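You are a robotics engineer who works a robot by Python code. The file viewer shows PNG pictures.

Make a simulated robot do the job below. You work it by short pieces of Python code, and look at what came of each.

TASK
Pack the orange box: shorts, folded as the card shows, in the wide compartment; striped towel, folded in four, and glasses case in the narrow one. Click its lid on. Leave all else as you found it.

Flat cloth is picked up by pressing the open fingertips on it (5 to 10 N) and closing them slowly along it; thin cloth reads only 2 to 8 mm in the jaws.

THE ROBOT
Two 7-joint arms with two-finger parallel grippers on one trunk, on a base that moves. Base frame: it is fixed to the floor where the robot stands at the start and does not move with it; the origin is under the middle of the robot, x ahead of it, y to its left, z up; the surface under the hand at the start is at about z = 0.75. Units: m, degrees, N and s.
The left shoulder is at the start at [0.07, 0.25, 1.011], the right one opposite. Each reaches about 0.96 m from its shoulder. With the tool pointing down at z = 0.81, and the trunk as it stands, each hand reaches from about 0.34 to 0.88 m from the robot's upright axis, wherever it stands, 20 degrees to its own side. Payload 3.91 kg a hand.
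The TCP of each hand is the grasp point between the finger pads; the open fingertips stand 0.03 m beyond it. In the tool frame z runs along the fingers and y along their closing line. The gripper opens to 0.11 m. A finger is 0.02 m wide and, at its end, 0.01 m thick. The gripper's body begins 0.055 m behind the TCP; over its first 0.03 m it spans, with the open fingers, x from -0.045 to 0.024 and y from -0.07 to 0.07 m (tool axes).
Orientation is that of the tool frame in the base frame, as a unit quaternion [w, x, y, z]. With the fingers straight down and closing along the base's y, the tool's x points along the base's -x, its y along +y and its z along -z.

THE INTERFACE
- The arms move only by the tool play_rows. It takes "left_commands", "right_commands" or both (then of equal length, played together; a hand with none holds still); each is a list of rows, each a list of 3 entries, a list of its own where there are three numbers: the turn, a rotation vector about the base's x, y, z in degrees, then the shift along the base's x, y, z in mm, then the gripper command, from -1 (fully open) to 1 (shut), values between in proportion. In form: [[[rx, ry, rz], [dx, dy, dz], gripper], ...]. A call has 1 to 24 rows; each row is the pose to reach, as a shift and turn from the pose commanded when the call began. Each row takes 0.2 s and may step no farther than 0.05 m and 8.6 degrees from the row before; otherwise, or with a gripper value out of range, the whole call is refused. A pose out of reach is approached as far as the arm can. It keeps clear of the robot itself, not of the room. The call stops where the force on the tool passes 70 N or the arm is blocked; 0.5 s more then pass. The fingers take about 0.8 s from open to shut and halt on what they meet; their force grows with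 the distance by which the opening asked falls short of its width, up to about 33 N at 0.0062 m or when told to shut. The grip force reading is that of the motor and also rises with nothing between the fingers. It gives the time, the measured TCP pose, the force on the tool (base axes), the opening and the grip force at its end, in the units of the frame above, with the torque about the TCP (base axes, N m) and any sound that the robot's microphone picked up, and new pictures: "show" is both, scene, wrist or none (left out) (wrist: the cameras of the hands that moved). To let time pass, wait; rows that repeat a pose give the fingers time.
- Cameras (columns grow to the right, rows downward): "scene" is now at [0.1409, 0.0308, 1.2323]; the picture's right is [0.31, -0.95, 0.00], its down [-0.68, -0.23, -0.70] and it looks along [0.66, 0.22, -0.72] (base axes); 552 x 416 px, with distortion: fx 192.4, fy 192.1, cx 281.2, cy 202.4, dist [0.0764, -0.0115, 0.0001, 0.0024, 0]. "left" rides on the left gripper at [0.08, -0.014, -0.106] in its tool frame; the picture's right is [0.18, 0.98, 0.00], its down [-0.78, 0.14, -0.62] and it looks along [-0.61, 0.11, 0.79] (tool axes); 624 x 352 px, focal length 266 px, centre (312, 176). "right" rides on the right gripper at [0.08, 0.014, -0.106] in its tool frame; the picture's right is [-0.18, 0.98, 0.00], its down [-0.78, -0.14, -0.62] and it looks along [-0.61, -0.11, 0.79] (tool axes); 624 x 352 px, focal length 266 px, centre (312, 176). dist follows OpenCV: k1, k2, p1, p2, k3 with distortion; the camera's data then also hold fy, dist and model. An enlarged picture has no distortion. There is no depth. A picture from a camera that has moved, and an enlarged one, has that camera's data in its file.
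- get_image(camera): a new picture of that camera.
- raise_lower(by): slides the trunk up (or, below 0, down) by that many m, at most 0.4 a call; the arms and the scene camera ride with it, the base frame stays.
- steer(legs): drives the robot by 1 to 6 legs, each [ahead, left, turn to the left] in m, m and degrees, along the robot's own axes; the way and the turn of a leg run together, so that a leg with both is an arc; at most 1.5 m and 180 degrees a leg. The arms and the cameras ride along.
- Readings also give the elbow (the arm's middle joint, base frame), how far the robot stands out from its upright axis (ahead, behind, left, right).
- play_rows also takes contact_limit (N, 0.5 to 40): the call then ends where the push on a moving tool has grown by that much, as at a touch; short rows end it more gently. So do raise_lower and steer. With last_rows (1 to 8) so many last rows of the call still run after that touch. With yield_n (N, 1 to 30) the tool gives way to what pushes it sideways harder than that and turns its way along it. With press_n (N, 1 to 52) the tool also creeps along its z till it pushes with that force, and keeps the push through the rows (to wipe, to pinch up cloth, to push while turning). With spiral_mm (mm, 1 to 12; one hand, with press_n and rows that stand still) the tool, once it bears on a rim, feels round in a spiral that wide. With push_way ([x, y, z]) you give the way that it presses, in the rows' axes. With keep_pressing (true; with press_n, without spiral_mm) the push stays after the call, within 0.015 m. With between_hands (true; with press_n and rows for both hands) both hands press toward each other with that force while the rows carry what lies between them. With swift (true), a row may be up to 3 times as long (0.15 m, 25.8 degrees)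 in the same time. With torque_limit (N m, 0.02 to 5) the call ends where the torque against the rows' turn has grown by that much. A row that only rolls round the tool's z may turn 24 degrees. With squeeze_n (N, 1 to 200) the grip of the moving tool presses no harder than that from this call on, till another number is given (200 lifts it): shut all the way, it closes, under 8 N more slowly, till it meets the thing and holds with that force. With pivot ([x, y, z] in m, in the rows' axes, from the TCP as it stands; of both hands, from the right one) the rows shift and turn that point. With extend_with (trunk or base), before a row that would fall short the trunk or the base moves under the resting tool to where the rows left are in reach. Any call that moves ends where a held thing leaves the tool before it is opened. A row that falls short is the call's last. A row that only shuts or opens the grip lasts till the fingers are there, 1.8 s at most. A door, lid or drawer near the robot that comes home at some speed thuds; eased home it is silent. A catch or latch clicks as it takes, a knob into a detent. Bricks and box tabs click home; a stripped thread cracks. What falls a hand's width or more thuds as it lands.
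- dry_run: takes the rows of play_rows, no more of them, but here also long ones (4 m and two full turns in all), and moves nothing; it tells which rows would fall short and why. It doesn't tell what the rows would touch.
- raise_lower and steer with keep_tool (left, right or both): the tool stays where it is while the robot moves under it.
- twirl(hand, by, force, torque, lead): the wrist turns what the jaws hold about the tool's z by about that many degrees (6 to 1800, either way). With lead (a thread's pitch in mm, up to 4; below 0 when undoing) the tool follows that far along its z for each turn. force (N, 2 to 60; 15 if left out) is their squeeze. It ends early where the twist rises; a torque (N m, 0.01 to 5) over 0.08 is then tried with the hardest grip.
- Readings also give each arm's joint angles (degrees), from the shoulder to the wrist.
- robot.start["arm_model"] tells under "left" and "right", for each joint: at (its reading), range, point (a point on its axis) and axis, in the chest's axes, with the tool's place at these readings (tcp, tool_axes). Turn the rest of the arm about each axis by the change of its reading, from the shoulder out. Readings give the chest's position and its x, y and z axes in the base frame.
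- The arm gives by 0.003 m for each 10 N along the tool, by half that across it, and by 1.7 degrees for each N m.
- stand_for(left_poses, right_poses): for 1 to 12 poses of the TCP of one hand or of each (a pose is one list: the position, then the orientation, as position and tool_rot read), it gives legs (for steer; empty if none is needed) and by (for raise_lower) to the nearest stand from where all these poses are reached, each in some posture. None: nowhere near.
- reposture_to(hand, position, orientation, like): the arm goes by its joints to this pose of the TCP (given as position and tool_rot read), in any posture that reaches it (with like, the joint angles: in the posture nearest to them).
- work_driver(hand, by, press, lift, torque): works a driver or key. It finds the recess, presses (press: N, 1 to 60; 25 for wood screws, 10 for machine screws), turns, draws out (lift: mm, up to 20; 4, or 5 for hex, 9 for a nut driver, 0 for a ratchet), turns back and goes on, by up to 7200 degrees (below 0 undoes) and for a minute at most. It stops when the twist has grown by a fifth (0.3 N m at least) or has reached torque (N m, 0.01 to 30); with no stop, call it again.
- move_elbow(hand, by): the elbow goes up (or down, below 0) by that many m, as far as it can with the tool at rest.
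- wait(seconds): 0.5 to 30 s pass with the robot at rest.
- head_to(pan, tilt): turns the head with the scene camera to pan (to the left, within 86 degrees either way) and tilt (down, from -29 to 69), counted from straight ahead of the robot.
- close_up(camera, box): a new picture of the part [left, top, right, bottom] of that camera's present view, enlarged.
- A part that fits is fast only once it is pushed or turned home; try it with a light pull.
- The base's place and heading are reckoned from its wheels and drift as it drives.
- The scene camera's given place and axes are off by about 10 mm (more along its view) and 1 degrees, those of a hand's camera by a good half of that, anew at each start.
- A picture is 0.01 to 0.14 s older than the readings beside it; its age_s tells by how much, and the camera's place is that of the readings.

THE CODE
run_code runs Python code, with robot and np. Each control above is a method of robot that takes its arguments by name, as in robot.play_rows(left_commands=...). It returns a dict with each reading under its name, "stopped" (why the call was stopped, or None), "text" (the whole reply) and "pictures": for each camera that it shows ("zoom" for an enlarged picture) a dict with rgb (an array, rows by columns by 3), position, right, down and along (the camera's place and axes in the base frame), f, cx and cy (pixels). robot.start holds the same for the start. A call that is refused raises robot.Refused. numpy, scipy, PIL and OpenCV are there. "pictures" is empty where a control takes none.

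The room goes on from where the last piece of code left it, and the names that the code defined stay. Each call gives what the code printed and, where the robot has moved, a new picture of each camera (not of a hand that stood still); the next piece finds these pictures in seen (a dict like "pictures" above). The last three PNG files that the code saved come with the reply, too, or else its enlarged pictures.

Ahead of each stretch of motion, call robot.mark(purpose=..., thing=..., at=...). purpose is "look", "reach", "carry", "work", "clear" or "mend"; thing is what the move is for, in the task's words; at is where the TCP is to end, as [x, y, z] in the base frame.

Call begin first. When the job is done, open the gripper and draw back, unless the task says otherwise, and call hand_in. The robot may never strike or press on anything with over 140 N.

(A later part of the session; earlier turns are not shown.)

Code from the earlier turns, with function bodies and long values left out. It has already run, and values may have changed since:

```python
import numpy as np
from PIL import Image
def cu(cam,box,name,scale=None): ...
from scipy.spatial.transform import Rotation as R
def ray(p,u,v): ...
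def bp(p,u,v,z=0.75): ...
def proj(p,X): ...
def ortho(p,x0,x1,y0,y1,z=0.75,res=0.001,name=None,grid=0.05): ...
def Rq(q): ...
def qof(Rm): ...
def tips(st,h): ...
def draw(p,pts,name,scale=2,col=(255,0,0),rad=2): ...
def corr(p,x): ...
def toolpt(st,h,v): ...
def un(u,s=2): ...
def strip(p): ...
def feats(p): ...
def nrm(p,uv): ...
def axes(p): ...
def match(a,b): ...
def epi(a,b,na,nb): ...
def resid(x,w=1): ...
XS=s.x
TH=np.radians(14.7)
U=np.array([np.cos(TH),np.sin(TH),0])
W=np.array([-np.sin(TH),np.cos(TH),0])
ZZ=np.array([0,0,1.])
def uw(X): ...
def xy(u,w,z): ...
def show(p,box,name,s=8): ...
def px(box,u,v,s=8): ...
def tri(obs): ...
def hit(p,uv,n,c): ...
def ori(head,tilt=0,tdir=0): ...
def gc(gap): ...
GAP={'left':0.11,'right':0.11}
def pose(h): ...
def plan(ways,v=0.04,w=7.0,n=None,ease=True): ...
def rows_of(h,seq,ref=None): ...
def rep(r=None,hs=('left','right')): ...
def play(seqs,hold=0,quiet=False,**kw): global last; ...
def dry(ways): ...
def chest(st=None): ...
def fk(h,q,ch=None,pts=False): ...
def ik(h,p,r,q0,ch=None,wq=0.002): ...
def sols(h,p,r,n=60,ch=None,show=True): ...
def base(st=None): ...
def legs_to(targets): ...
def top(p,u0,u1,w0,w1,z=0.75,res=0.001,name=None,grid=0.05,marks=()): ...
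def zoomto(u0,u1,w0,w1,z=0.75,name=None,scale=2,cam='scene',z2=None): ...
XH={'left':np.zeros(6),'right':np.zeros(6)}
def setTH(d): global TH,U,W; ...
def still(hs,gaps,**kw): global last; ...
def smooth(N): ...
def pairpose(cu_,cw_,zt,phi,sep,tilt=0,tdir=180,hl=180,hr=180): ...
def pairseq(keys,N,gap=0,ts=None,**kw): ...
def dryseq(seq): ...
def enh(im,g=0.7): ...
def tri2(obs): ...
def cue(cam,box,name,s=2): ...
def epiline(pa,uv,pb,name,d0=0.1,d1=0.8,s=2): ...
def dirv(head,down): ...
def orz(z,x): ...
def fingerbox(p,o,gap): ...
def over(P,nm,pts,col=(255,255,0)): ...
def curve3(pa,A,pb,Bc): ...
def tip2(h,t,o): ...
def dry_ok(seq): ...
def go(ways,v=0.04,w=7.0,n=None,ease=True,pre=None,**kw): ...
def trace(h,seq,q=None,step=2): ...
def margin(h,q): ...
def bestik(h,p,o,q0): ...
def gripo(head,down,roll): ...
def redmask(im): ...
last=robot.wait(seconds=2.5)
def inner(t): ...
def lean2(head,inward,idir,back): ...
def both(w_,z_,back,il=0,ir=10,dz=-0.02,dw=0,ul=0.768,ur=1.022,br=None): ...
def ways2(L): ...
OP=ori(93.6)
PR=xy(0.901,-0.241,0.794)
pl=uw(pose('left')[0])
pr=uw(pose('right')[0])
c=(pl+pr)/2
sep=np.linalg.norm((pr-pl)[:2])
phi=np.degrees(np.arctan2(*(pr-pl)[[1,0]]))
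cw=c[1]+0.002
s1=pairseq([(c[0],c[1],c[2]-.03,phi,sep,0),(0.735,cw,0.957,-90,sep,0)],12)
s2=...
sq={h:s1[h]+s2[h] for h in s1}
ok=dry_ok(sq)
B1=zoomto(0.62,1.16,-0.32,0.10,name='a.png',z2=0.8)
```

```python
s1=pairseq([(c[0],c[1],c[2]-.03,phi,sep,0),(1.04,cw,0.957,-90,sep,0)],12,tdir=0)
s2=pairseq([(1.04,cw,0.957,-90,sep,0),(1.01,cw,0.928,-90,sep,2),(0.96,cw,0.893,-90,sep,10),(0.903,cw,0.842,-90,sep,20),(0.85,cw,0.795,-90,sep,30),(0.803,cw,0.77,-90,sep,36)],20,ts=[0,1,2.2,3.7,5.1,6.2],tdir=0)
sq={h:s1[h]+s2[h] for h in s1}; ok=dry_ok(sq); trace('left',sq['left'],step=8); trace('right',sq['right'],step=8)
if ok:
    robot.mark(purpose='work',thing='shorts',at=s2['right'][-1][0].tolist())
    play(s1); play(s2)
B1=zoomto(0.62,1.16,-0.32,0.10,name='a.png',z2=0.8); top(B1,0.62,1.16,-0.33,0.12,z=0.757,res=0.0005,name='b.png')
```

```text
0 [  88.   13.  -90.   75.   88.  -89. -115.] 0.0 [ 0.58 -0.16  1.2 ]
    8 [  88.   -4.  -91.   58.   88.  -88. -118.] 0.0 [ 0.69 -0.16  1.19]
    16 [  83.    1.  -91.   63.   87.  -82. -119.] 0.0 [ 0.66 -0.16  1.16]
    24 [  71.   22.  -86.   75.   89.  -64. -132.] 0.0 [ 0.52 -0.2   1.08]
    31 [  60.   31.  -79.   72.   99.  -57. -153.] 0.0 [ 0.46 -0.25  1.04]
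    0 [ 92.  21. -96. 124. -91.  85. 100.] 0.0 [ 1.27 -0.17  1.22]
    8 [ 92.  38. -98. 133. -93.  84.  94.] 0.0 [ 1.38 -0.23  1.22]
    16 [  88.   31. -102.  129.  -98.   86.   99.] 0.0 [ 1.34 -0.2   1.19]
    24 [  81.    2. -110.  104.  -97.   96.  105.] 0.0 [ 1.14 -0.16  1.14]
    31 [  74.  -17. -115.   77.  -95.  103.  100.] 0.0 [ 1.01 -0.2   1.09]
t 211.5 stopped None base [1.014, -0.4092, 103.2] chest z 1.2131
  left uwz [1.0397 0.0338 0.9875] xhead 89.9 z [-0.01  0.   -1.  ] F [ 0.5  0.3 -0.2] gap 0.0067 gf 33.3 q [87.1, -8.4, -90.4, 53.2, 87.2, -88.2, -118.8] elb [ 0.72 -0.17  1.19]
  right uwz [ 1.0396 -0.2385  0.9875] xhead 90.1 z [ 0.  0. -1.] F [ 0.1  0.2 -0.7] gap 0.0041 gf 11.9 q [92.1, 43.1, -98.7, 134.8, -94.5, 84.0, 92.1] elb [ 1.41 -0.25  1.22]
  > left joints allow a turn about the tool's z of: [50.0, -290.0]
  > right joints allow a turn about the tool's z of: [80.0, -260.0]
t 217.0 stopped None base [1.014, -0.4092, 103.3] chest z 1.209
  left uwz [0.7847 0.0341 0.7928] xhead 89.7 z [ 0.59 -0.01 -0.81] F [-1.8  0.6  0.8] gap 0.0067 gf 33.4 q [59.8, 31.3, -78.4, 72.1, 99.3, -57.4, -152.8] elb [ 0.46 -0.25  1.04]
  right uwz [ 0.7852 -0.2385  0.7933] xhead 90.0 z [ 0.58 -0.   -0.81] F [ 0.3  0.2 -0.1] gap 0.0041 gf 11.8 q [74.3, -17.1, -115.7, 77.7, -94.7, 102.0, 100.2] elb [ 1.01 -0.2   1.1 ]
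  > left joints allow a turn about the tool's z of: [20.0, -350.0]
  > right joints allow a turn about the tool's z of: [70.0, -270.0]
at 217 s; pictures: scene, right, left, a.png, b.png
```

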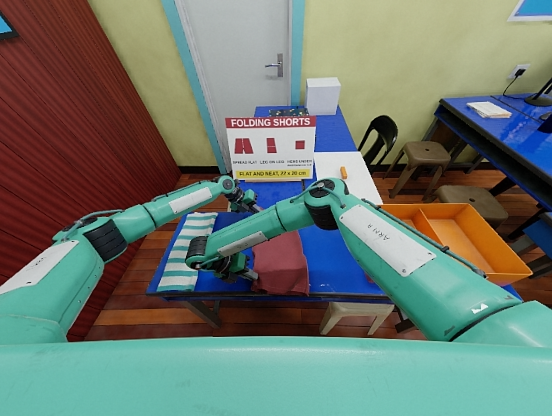

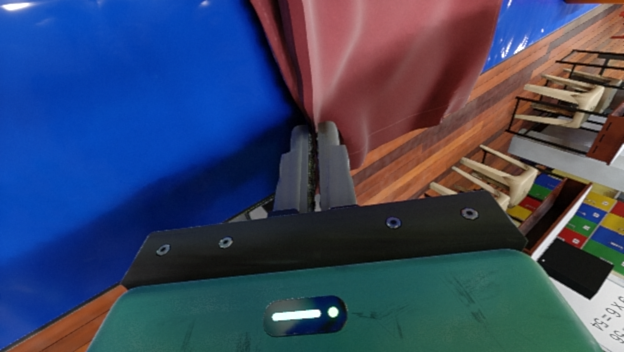

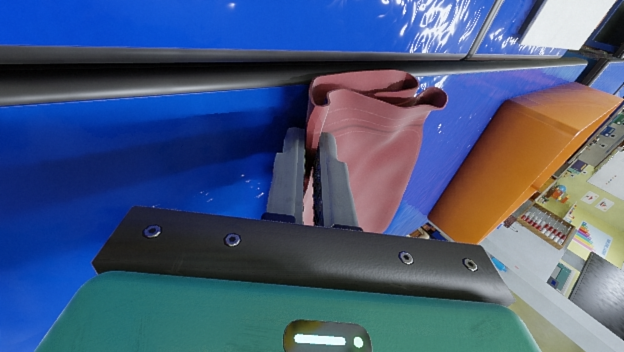

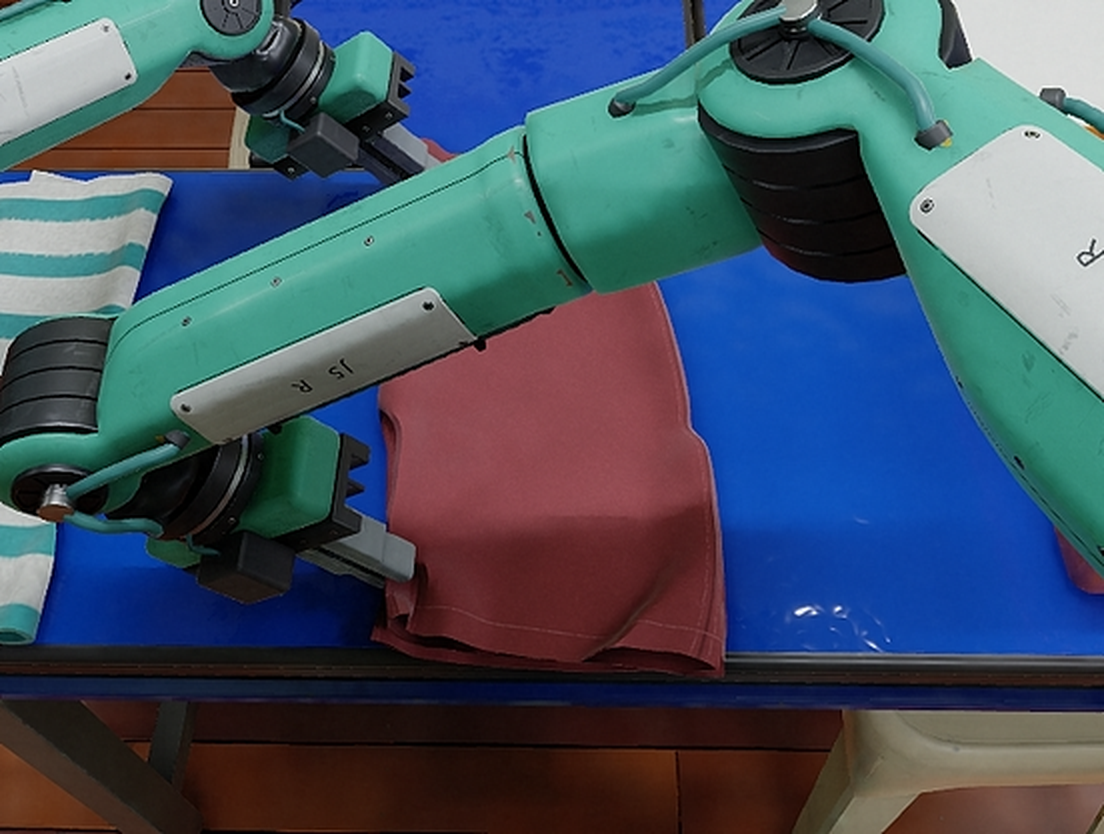

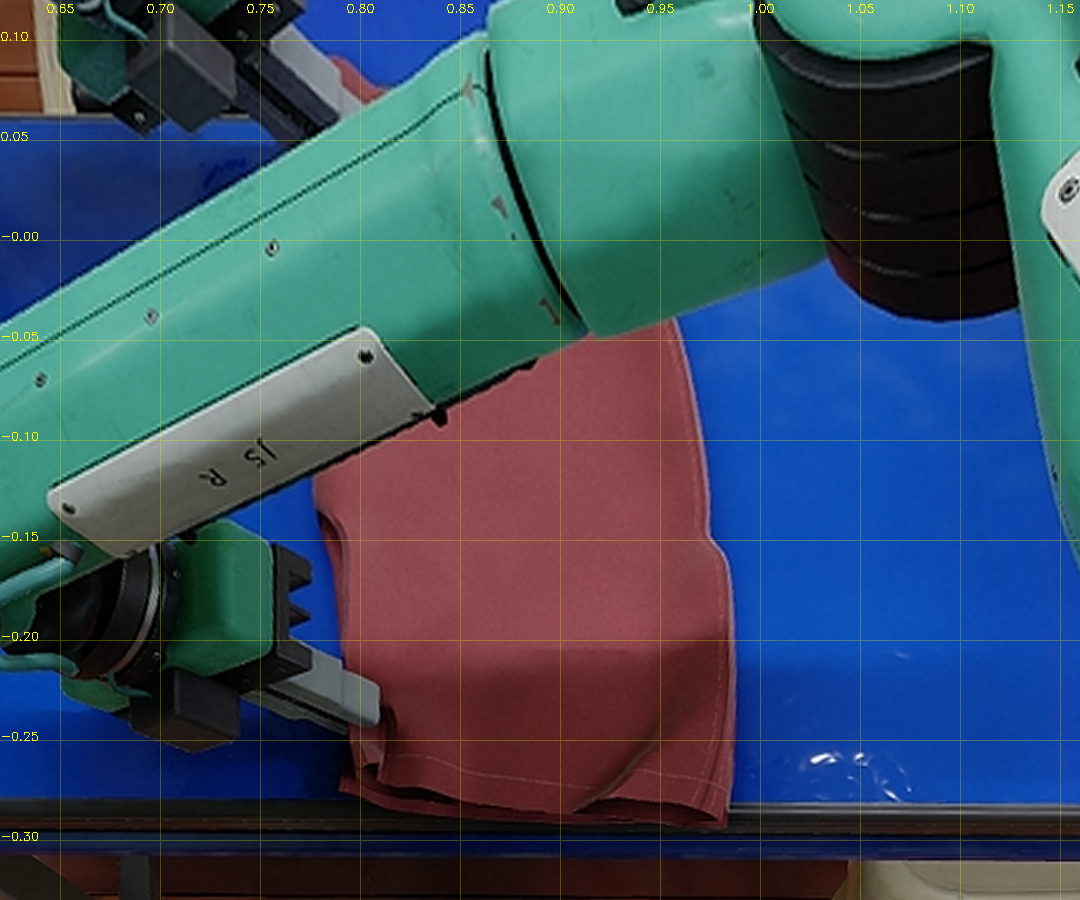

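```python
pl,ol=pose('left'); pr,orr=pose('right'); ax=ol.apply([0,0,-1])
robot.mark(purpose='clear',thing='shorts',at=xy(0.97,-0.14,0.92).tolist())
GAP['left']=0.022; GAP['right']=0.022
go({'left':[(pl+ax*0.05,ol,0.03),(xy(0.745,0.02,0.90),ori(115,18,0),0.05),(xy(0.74,-0.08,0.93),ori(170),0.06)],
    'right':[(pr+ax*0.05,orr,0.03),(xy(0.88,-0.23,0.92),ori(80,12,0),0.05),(xy(1.05,-0.14,0.93),ori(40),0.06)]},v=0.03,
   pre={'left':[(pl+ax*0.003,ol,0.022)],'right':[(pr+ax*0.003,orr,0.022)]})
B1=zoomto(0.72,1.06,-0.32,0.10,name='a.png',z2=0.8); top(B1,0.70,1.08,-0.33,0.12,z=0.757,res=0.0005,name='b.png')
Zc=cu('scene',[218,110,322,188],'c.png',2)
```

```text
t 221.6 stopped None base [1.014, -0.4092, 103.2] chest z 1.2087
  left uwz [ 0.7416 -0.0796  0.9307] xhead 169.9 z [-0.    0.01 -1.  ] F [-0.1  0.3  0.2] gap 0.0596 gf 0.1 q [79.2, 39.3, -89.3, 106.9, 79.6, -86.5, -32.7] elb [ 0.41 -0.25  1.15]
  right uwz [ 1.0498 -0.1395  0.9305] xhead 40.0 z [ 0.01  0.   -1.  ] F [ 0.2 -0.  -0.2] gap 0.0592 gf 0.0 q [84.2, 42.1, -97.1, 117.7, -99.4, 82.6, 126.9] elb [ 1.4  -0.25  1.18]
  > left joints allow a turn about the tool's z of: [140.0, -210.0]
  > right joints allow a turn about the tool's z of: [40.0, -300.0]
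at 222 s; pictures: scene, right, left, a.png, b.png, c.png
```

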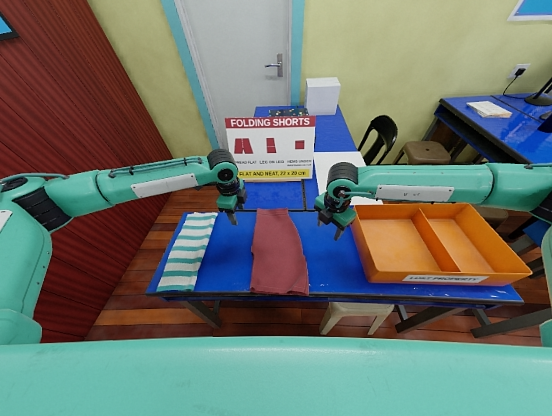

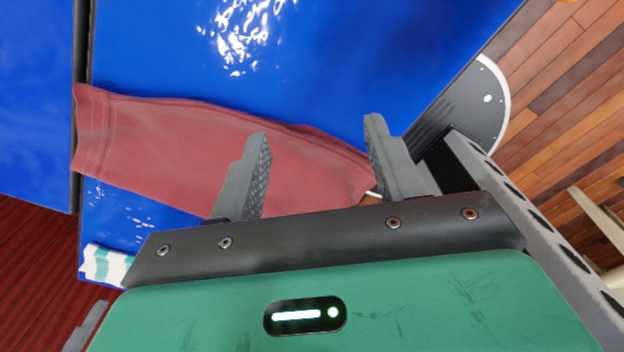

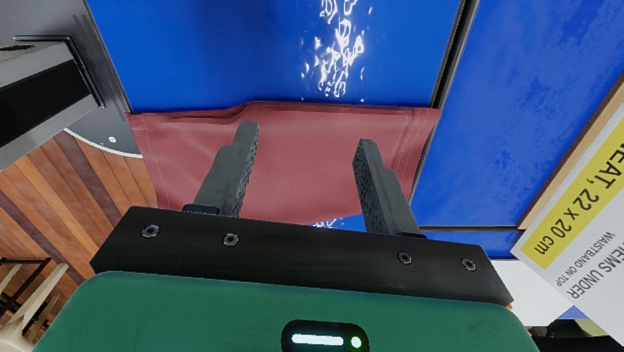

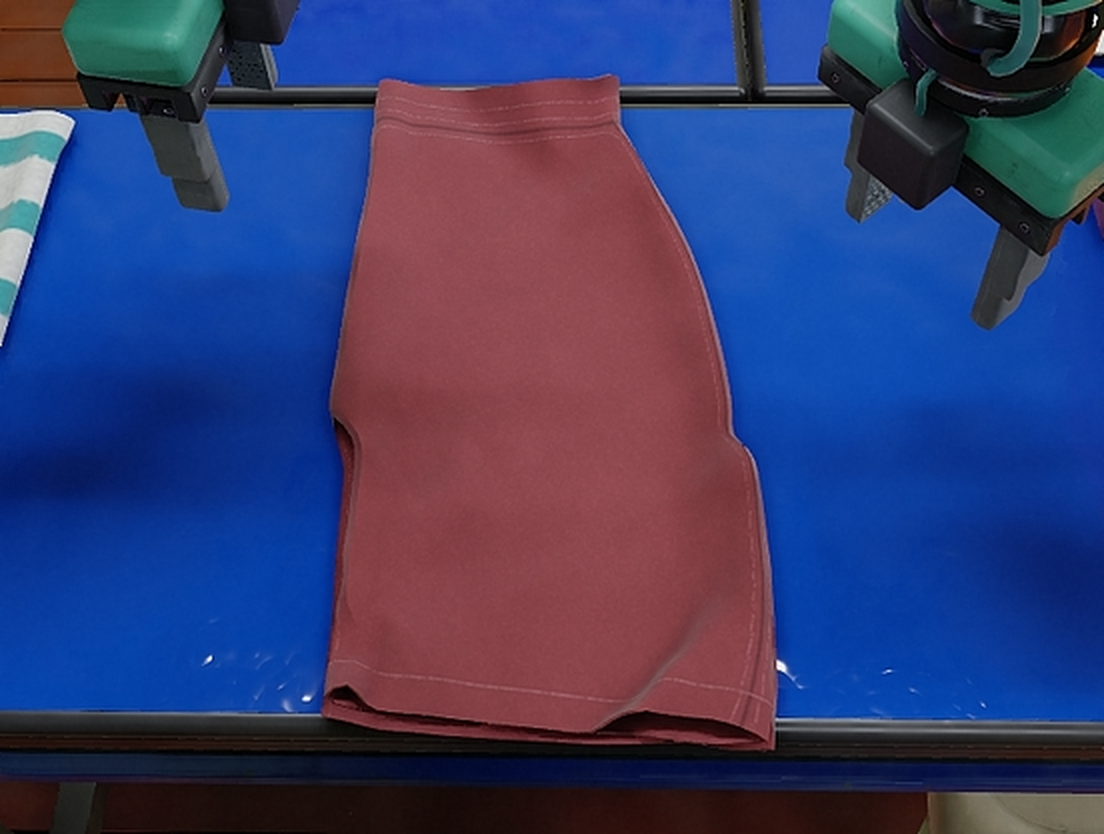

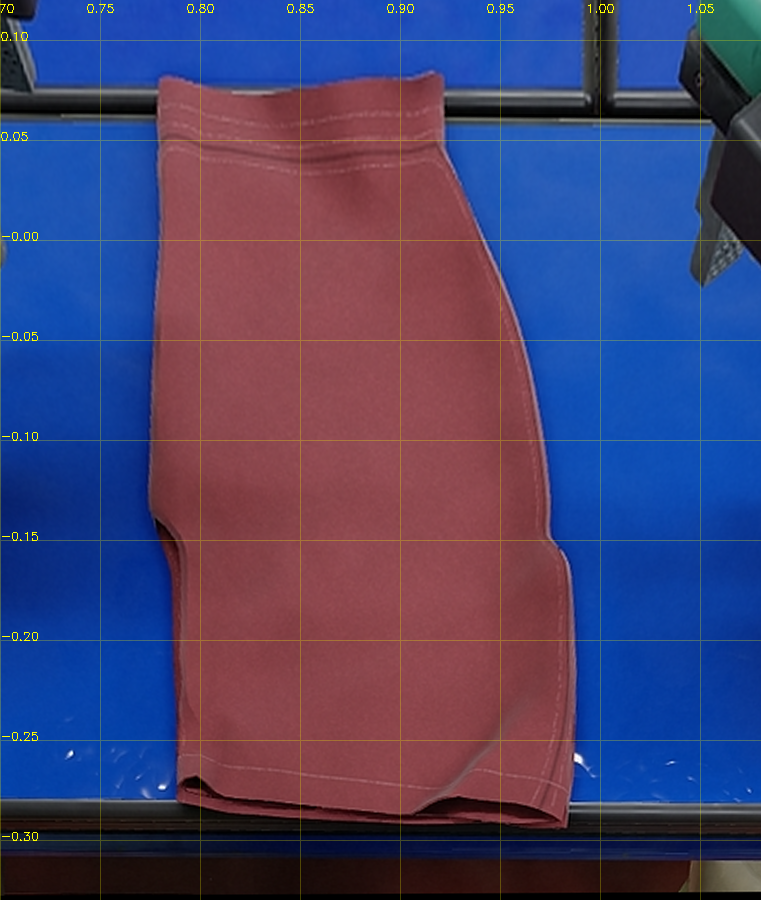

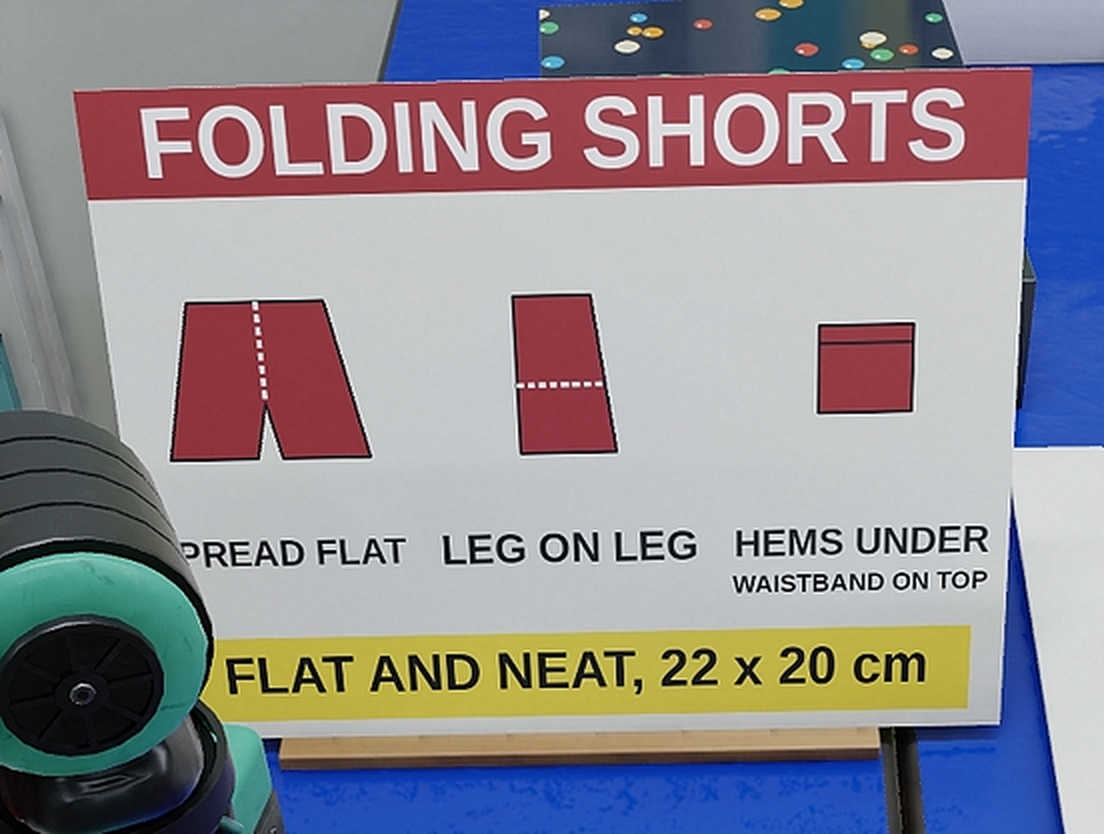

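```python
def vchest(u,w,hd,z=1.209):
    a=TH+np.radians(hd); return xy(u,w,z),R.from_rotvec([0,0,a]).as_matrix()
for bu,bw,bh in ((1.10,-0.70,90),(1.10,-0.66,90),(1.05,-0.70,90),(1.08,-0.68,80)):
    ch=vchest(bu,bw,bh); ql=last['left_joint angles']; qr=last['right_joint angles']; print(bu,bw,bh)
    for nm,uc,w_,z_,tl in (('pinch',0.88,-0.139,0.755,0),('up',0.88,-0.139,1.05,0),('over',1.315,0.0,1.05,0),('start',1.315,0.0,0.94,0),('end',1.315,-0.19,0.78,10)):
        pp=pairpose(uc,w_,z_,0,0.13,tl,90,180,0)
        ql,e1,_=ik('left',*pp['left'],ql,ch,wq=0.01); qr,e2,an=ik('right',*pp['right'],qr,ch,wq=0.01)
        print('  ',nm,ql.round(0),round(e1,3),qr.round(0),round(e2,3),round(an,1))
pp=pairpose(0.88,-0.139,0.80,0,0.13,0,90,180,15)
dry({h:[(pp[h][0],pp[h][1],0.06)] for h in pp})
```

```text
1.1 -0.7 90
   pinch [ 67.  49. -94.  95.  73. -71. -40.] 0.0 [  69.   -7.  -98.   62. -106.   76.  162.] 0.0 0.0
   up [ 91.  54. -82. 105.  93. -98. -38.] 0.0 [ 91.  -5. -83.  73. -91.  97. 168.] 0.0 0.0
   over [ 94. -16. -86.  33.  90. -95. -41.] 0.001 [ 91.  38. -82.  75. -92.  98. 127.] 0.0 0.0
   start [ 85. -16. -90.  33.  86. -87. -41.] 0.0 [ 82.  38. -85.  75. -96.  89. 126.] 0.0 0.0
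   end [  71.   -3. -100.   82.   62.  -78.    0.] 0.0 [  63.   57.  -91.  113. -122.   70.  152.] 0.0 0.0
1.1 -0.66 90
   pinch [ 66.  53. -95. 103.  70. -70. -36.] 0.0 [  68.   -5.  -98.   70. -109.   78.  169.] 0.0 0.0
   up [ 91.  58. -82. 113.  94. -98. -34.] 0.0 [  78.   -7.  -67.   81. -107.  112.  172.] 0.0 0.1
   over [ 94. -10. -86.  49.  90. -95. -30.] 0.0 [  76.   39.  -59.   85. -104.  111.  130.] 0.0 0.0
   start [ 85. -10. -90.  49.  86. -87. -30.] 0.0 [  67.   40.  -62.   85. -109.  101.  129.] 0.0 0.0
   end [  71.   -2. -102.   88.   61.  -80.    6.] 0.0 [  42.   58.  -68.  119. -129.   79.  149.] 0.0 0.0
1.05 -0.7 90
   pinch [ 67.  44. -94.  96.  71. -72. -35.] 0.0 [  70.    0.  -98.   70. -107.   76.  164.] 0.0 0.0
   up [ 91.  48. -82. 106.  93. -98. -32.] 0.0 [ 91.   3. -83.  81. -90.  98. 168.] 0.0 0.0
   over [ 95. -23. -89.  25.  93. -92. -42.] 0.013 [ 91.  42. -83.  74. -92.  98. 122.] 0.0 0.0
   start [ 85. -23. -91.  25.  87. -85. -42.] 0.012 [ 83.  42. -85.  74. -95.  89. 121.] 0.0 0.0
   end [  72.  -10. -103.   74.   65.  -76.   -0.] 0.0 [  63.   63.  -92.  112. -120.   66.  146.] 0.0 0.0
1.08 -0.68 80
   pinch [ 65.  63. -96. 107.  70. -67. -32.] 0.0 [  68.  -16.  -99.   58. -107.   77.  158.] 0.0 0.0
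   up [ 90.  69. -81. 117.  94. -98. -32.] 0.0 [ 91. -14. -82.  70. -92.  98. 164.] 0.0 0.0
   over [ 93.   1. -85.  55.  90. -96. -26.] 0.0 [ 90.  26. -81.  68. -93.  99. 122.] 0.0 0.0
   start [ 85.   1. -89.  55.  86. -88. -26.] 0.0 [ 82.  26. -84.  68. -97.  90. 122.] 0.0 0.0
   end [ 70.   6. -99.  91.  60. -81.  10.] 0.0 [  63.   47.  -90.  109. -122.   72.  146.] 0.0 0.0
every row is in reach
at 222 s; pictures: scene
```

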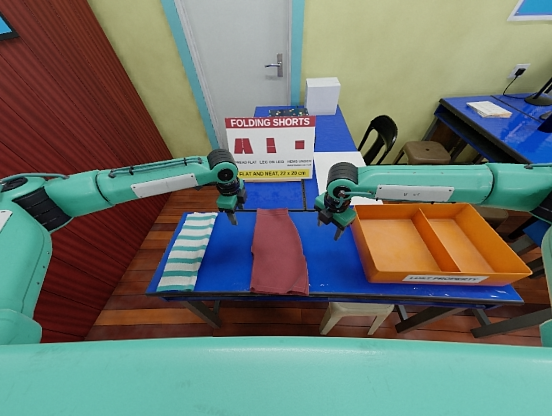

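```python
robot.mark(purpose='reach',thing='shorts',at=xy(0.945,-0.139,0.785).tolist())
last=robot.steer(legs=legs_to([(1.10,-0.69,88)]),keep_tool='both'); rep(); print(base())
S9=robot.get_image(camera='scene')['pictures']['scene']; c9=corr(S9,XS)
top(c9,0.6,1.7,-0.4,0.6,res=0.001,name='a.png',grid=0.05)
Zb=zoomto(1.15,1.65,-0.28,0.06,name='b.png',z2=0.86)
```

```text
t 226.6 stopped None base [1.2358, -0.4232, 101.2] chest z 1.2088
  left uwz [ 0.7433 -0.0786  0.9298] xhead 170.2 z [-0. -0. -1.] F [0.2 0.3 0. ] gap 0.0596 gf 0.1 q [79.2, 59.2, -88.0, 95.6, 83.4, -83.3, -61.4] elb [ 0.53 -0.38  1.17]
  right uwz [ 1.0525 -0.1381  0.9307] xhead 39.7 z [ 0.01 -0.   -1.  ] F [ 0.5 -0.3 -0.1] gap 0.0592 gf 0.2 q [83.4, 8.3, -94.5, 88.4, -96.6, 84.8, 129.1] elb [ 1.41 -0.23  1.16]
(np.float64(1.10892723986327), np.float64(-0.6903479243752599), np.float64(88.2))
at 227 s; pictures: scene, a.png, b.png
```

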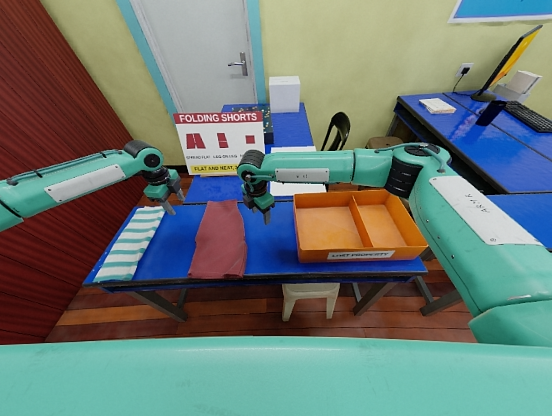

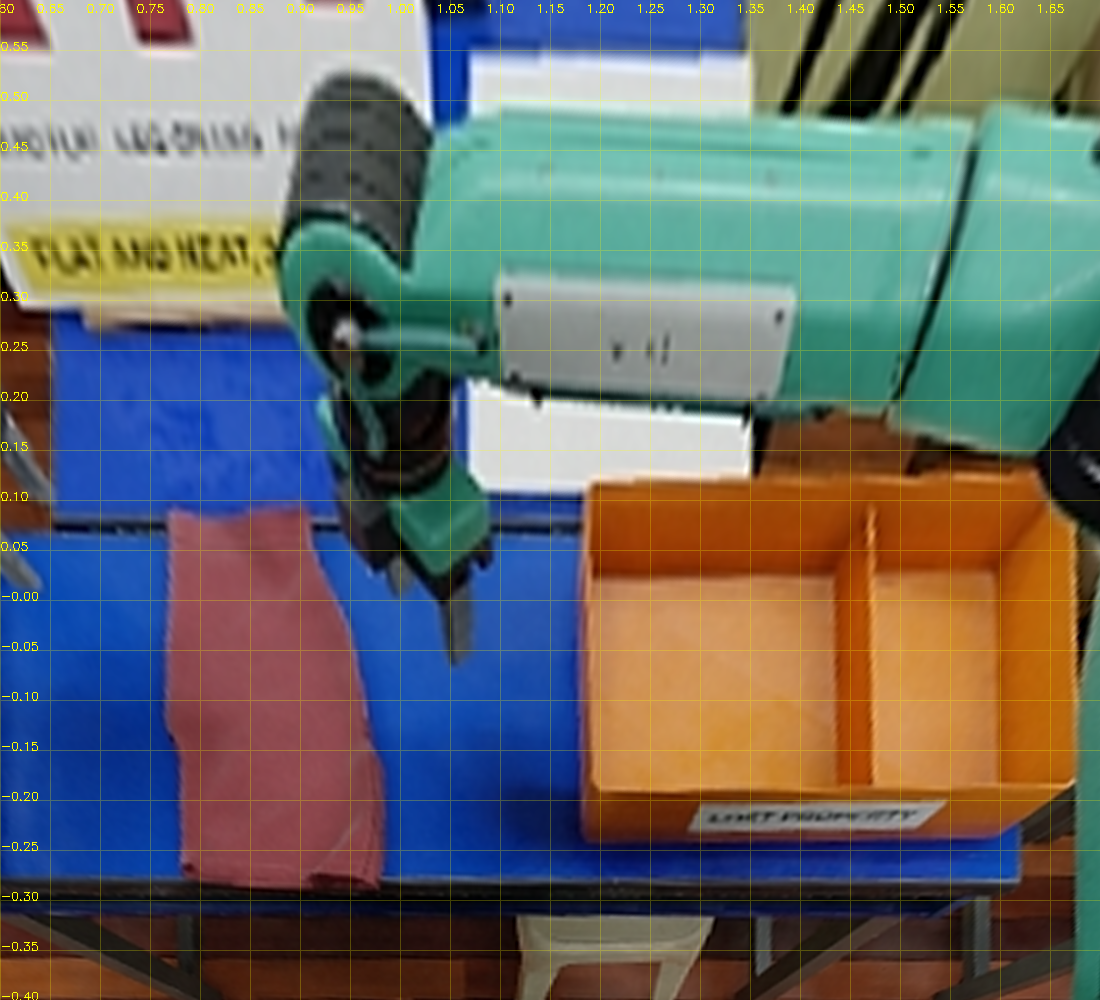

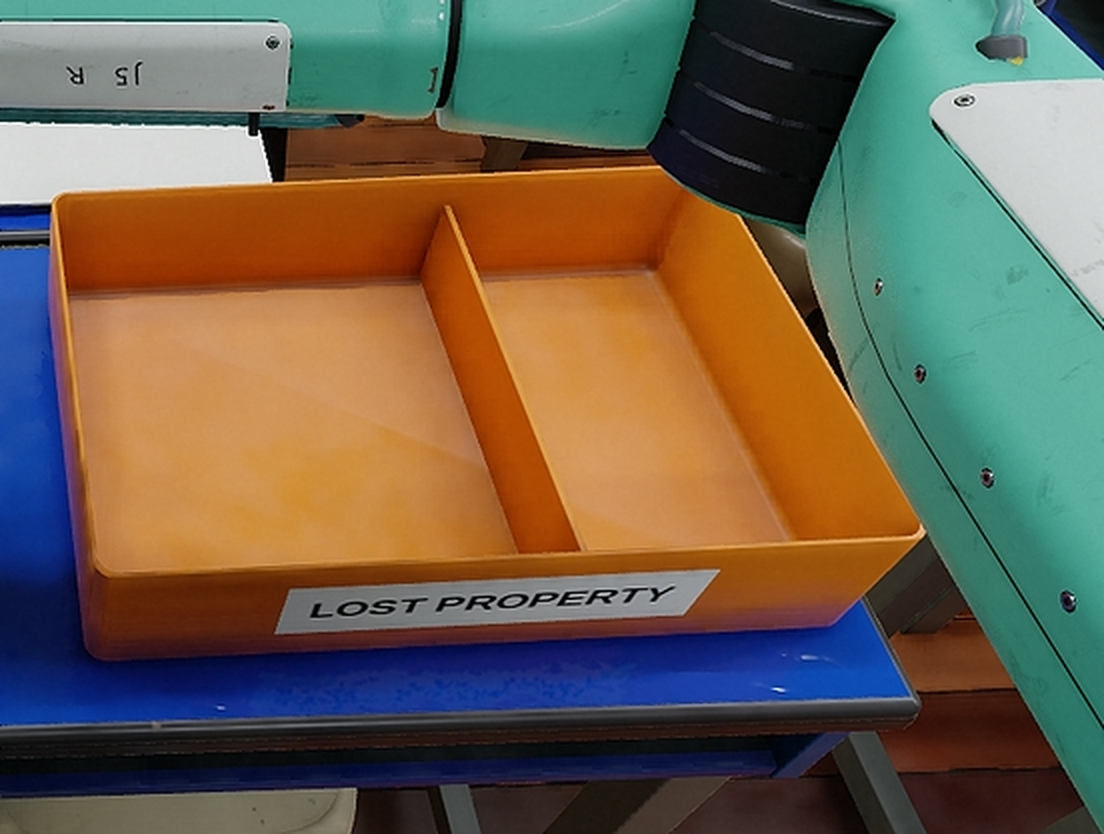

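```python
nb=bp(Zb,*un((450,647)),0.751); print('near bottom',uw(nb))
print('near rim by same w',uw(hit(Zb,un((450,559)),W,nb@W)))
fb=bp(Zb,*un((250,286)),0.754); print('far floor',uw(fb),'far rim',uw(hit(Zb,un((250,183)),W,fb@W+0.003)))
db=bp(Zb,*un((470,420)),0.754); print('divider floor',uw(db),uw(hit(Zb,un((520,395)),U,db@U+0.001)))
top(Zb,1.14,1.66,-0.29,0.07,z=0.848,res=0.00045,name='a.png',grid=0.025)
B1=zoomto(0.72,1.06,-0.32,0.10,z2=0.8); top(B1,0.70,1.08,-0.33,0.12,z=0.757,res=0.0005,name='b.png')
```

```text
near bottom [ 1.3821 -0.2437  0.751 ]
near rim by same w [ 1.3571 -0.2437  0.8503]
far floor [1.3164 0.0179 0.754 ] far rim [1.3035 0.0209 0.8506]
divider floor [ 1.4338 -0.0973  0.754 ] [ 1.4348 -0.1288  0.824 ]
at 227 s; pictures: a.png, b.png
```

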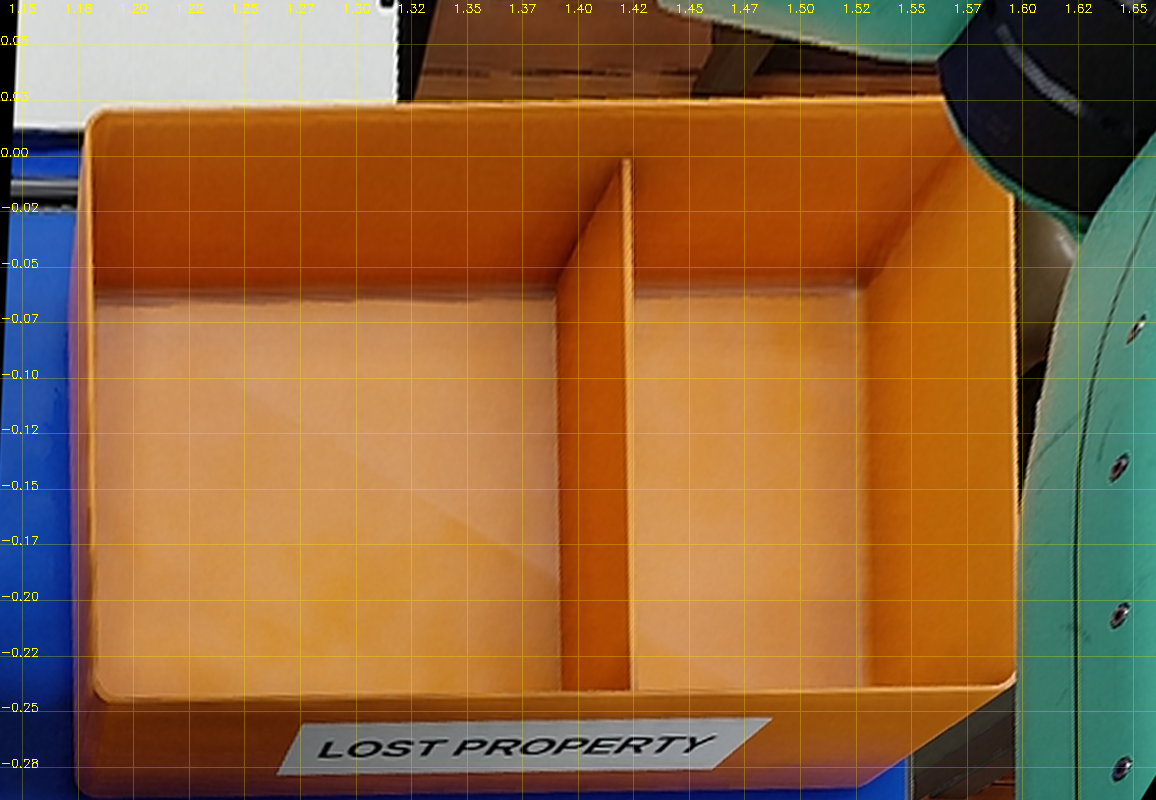

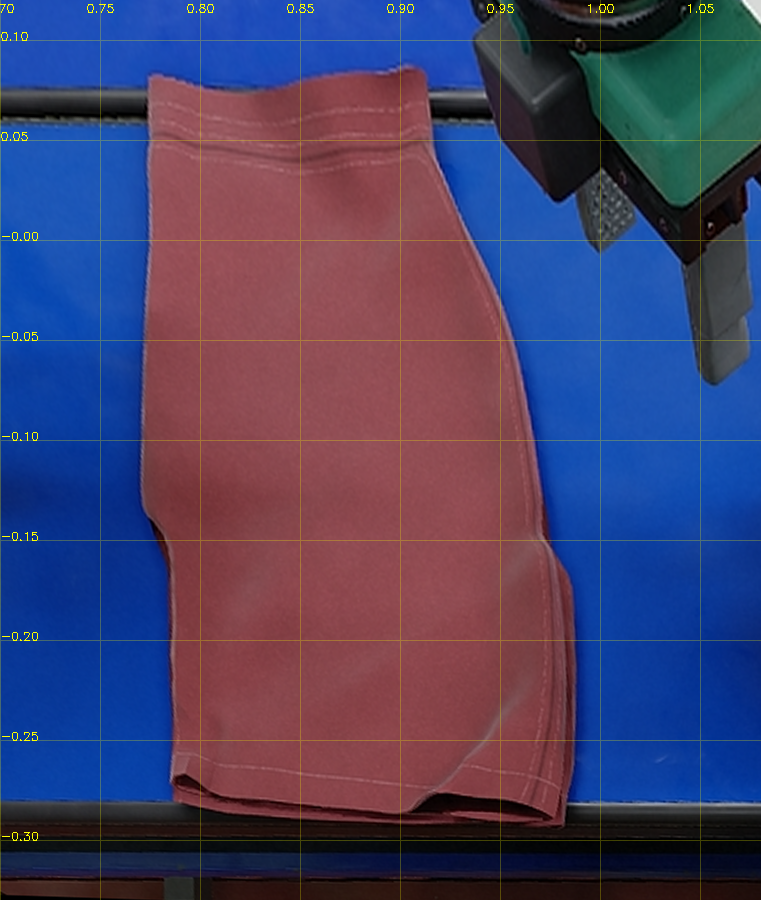

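```python
SEP=0.128; UC=0.877; WC=-0.137
def pp2(uc,w_,z_,tl=0,gap=0.07,sep=None,phi=0,tdir=90): 
    pp=pairpose(uc,w_,z_,phi,sep or SEP,tl,tdir,180,0); return {h:(pp[h][0],pp[h][1],gap) for h in pp}
def ways3(L): return {h:[x[h] for x in L] for h in ('left','right')}
robot.mark(purpose='reach',thing='shorts',at=pp2(UC,WC,0.757)['right'][0].tolist())
go(ways3([pp2(UC,WC,0.83,sep=0.14),pp2(UC,WC,0.785)]),v=0.025,hold=1)
cl=corr(seen['left'],XH['left']) if False else corr(robot.get_image(camera='left')['pictures']['left'],XH['left']); cr=corr(robot.get_image(camera='right')['pictures']['right'],XH['right'])
A=top(cl,0.72,0.90,-0.32,0.10,z=0.758,res=0.0005,grid=0.025); B=top(cr,0.86,1.04,-0.32,0.10,z=0.758,res=0.0005,grid=0.025); Image.fromarray(np.hstack([A,B])).save('a.png')
zoomto(0.70,1.08,-0.32,0.10,name='b.png',z2=0.95)
```

```text
t 229.4 stopped None base [1.2357, -0.4231, 101.2] chest z 1.2093
  left uwz [ 0.8136 -0.1379  0.8148] xhead 179.7 z [ 0.    0.01 -1.  ] F [-0.1  0.2  0.3] gap 0.0696 gf 0.1 q [68.6, 55.4, -92.5, 102.8, 72.6, -73.1, -38.2] elb [ 0.55 -0.38  1.12]
  right uwz [ 0.9416 -0.1371  0.8149] xhead 360.0 z [-0.  0. -1.] F [ 0.3 -0.2 -0.3] gap 0.0692 gf 0.1 q [72.5, -9.2, -98.4, 65.1, -104.1, 77.7, 165.4] elb [ 1.29 -0.25  1.09]
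  > left joints allow a turn about the tool's z of: [130.0, -150.0]
  > right joints allow a turn about the tool's z of: [10.0, -170.0]
at 229 s; pictures: scene, right, left, a.png, b.png
```

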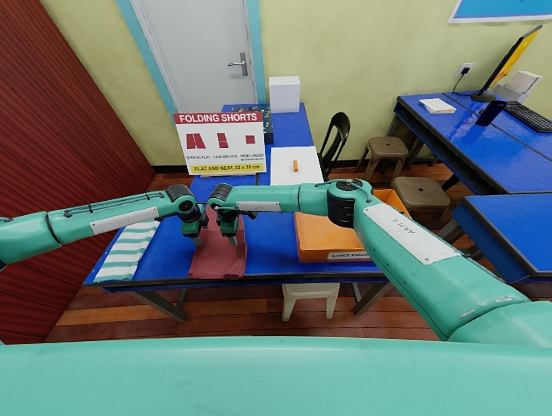

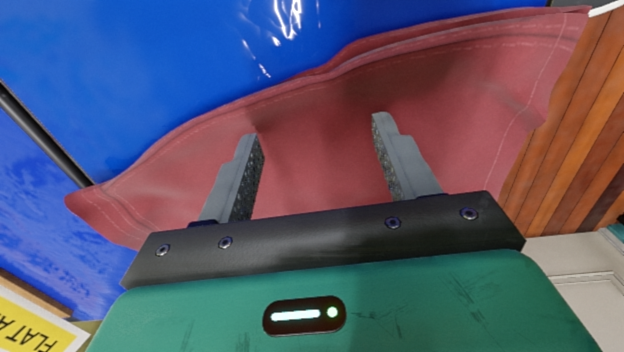

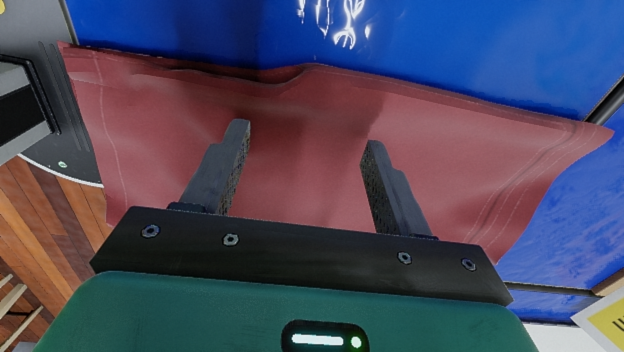

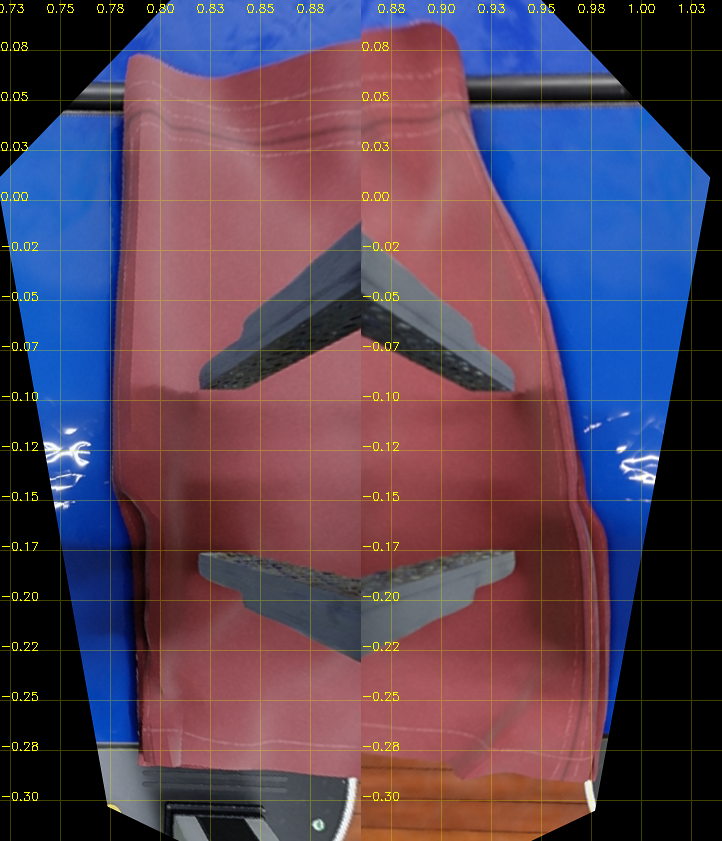

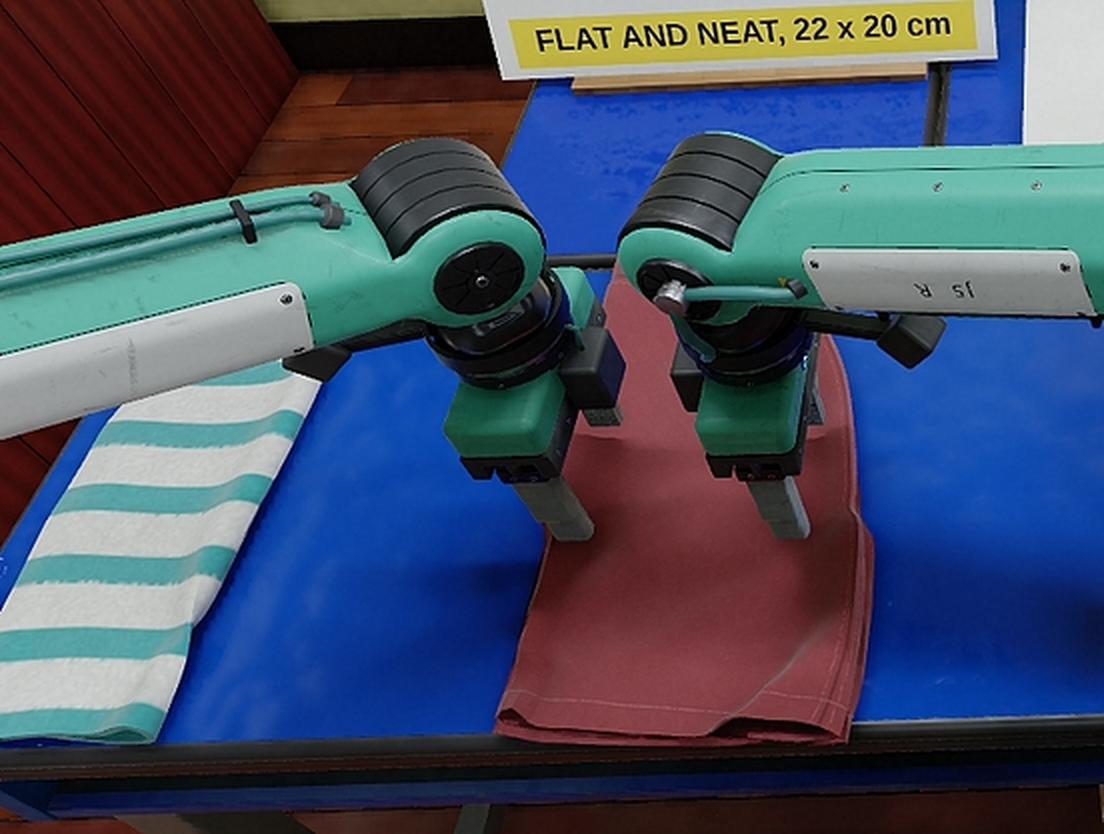

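```python
go(ways3([pp2(UC,WC,0.766)]),n=2)
still(('left','right'),[0.07]*7,press_n=8)
robot.mark(purpose='work',thing='shorts',at=pp2(UC,WC,0.757)['right'][0].tolist())
still(('left','right'),[0.057,0.044,0.031,0.018,0],press_n=8)
cue('left',[200,30,440,200],'a.png'); cue('right',[200,30,440,200],'b.png'); zoomto(0.70,1.08,-0.32,0.10,name='c.png',z2=0.85)
```

```text
t 230.3 stopped None base [1.2357, -0.4231, 101.2] chest z 1.2094
  left uwz [ 0.8127 -0.1358  0.7967] xhead 180.3 z [-0.   -0.01 -1.  ] F [-0.1  0.2  0.1] gap 0.0696 gf 0.1 q [67.1, 54.3, -92.8, 100.6, 72.2, -71.8, -38.5] elb [ 0.55 -0.37  1.11]
  right uwz [ 0.9415 -0.137   0.7969] xhead 360.0 z [ 0.  0. -1.] F [0.2 0.1 0.1] gap 0.0692 gf 0.1 q [71.0, -9.8, -99.2, 63.3, -104.7, 76.5, 164.5] elb [ 1.28 -0.26  1.08]
  > left joints allow a turn about the tool's z of: [130.0, -150.0]
  > right joints allow a turn about the tool's z of: [10.0, -170.0]
t 231.9 stopped None base [1.2358, -0.4231, 101.2] chest z 1.2096
  left uwz [ 0.8132 -0.1365  0.7841] xhead 180.2 z [ 0. -0. -1.] F [-0.1 -0.1  7.4] gap 0.0696 gf 0.0 q [65.8, 53.7, -93.0, 99.3, 71.4, -70.5, -38.8] elb [ 0.56 -0.37  1.1 ]
  right uwz [ 0.9421 -0.1372  0.7844] xhead 360.0 z [-0.  0. -1.] F [1.  0.1 7.6] gap 0.0692 gf 0.6 q [69.9, -10.2, -99.7, 61.6, -105.1, 75.5, 163.6] elb [ 1.28 -0.26  1.07]
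  > left joints allow a turn about the tool's z of: [130.0, -150.0]
  > right joints allow a turn about the tool's z of: [10.0, -170.0]
t 235.4 stopped None base [1.2357, -0.4231, 101.2] chest z 1.2095
  left uwz [ 0.8135 -0.1352  0.7862] xhead 180.0 z [ 0.01  0.   -1.  ] F [0.5 1.3 8.7] gap 0.0078 gf 19.4 q [65.8, 53.8, -92.7, 99.4, 71.4, -70.5, -39.0] elb [ 0.56 -0.37  1.11]
  right uwz [ 0.9405 -0.1369  0.7855] xhead 0.2 z [-0.  0. -1.] F [-1.5  0.   8.8] gap 0.0078 gf 28.2 q [70.0, -10.4, -99.6, 61.3, -105.0, 75.6, 163.4] elb [ 1.28 -0.26  1.07]
  > left joints allow a turn about the tool's z of: [130.0, -150.0]
  > right joints allow a turn about the tool's z of: [10.0, -170.0]
at 235 s; pictures: scene, right, left, a.png, b.png, c.png
```

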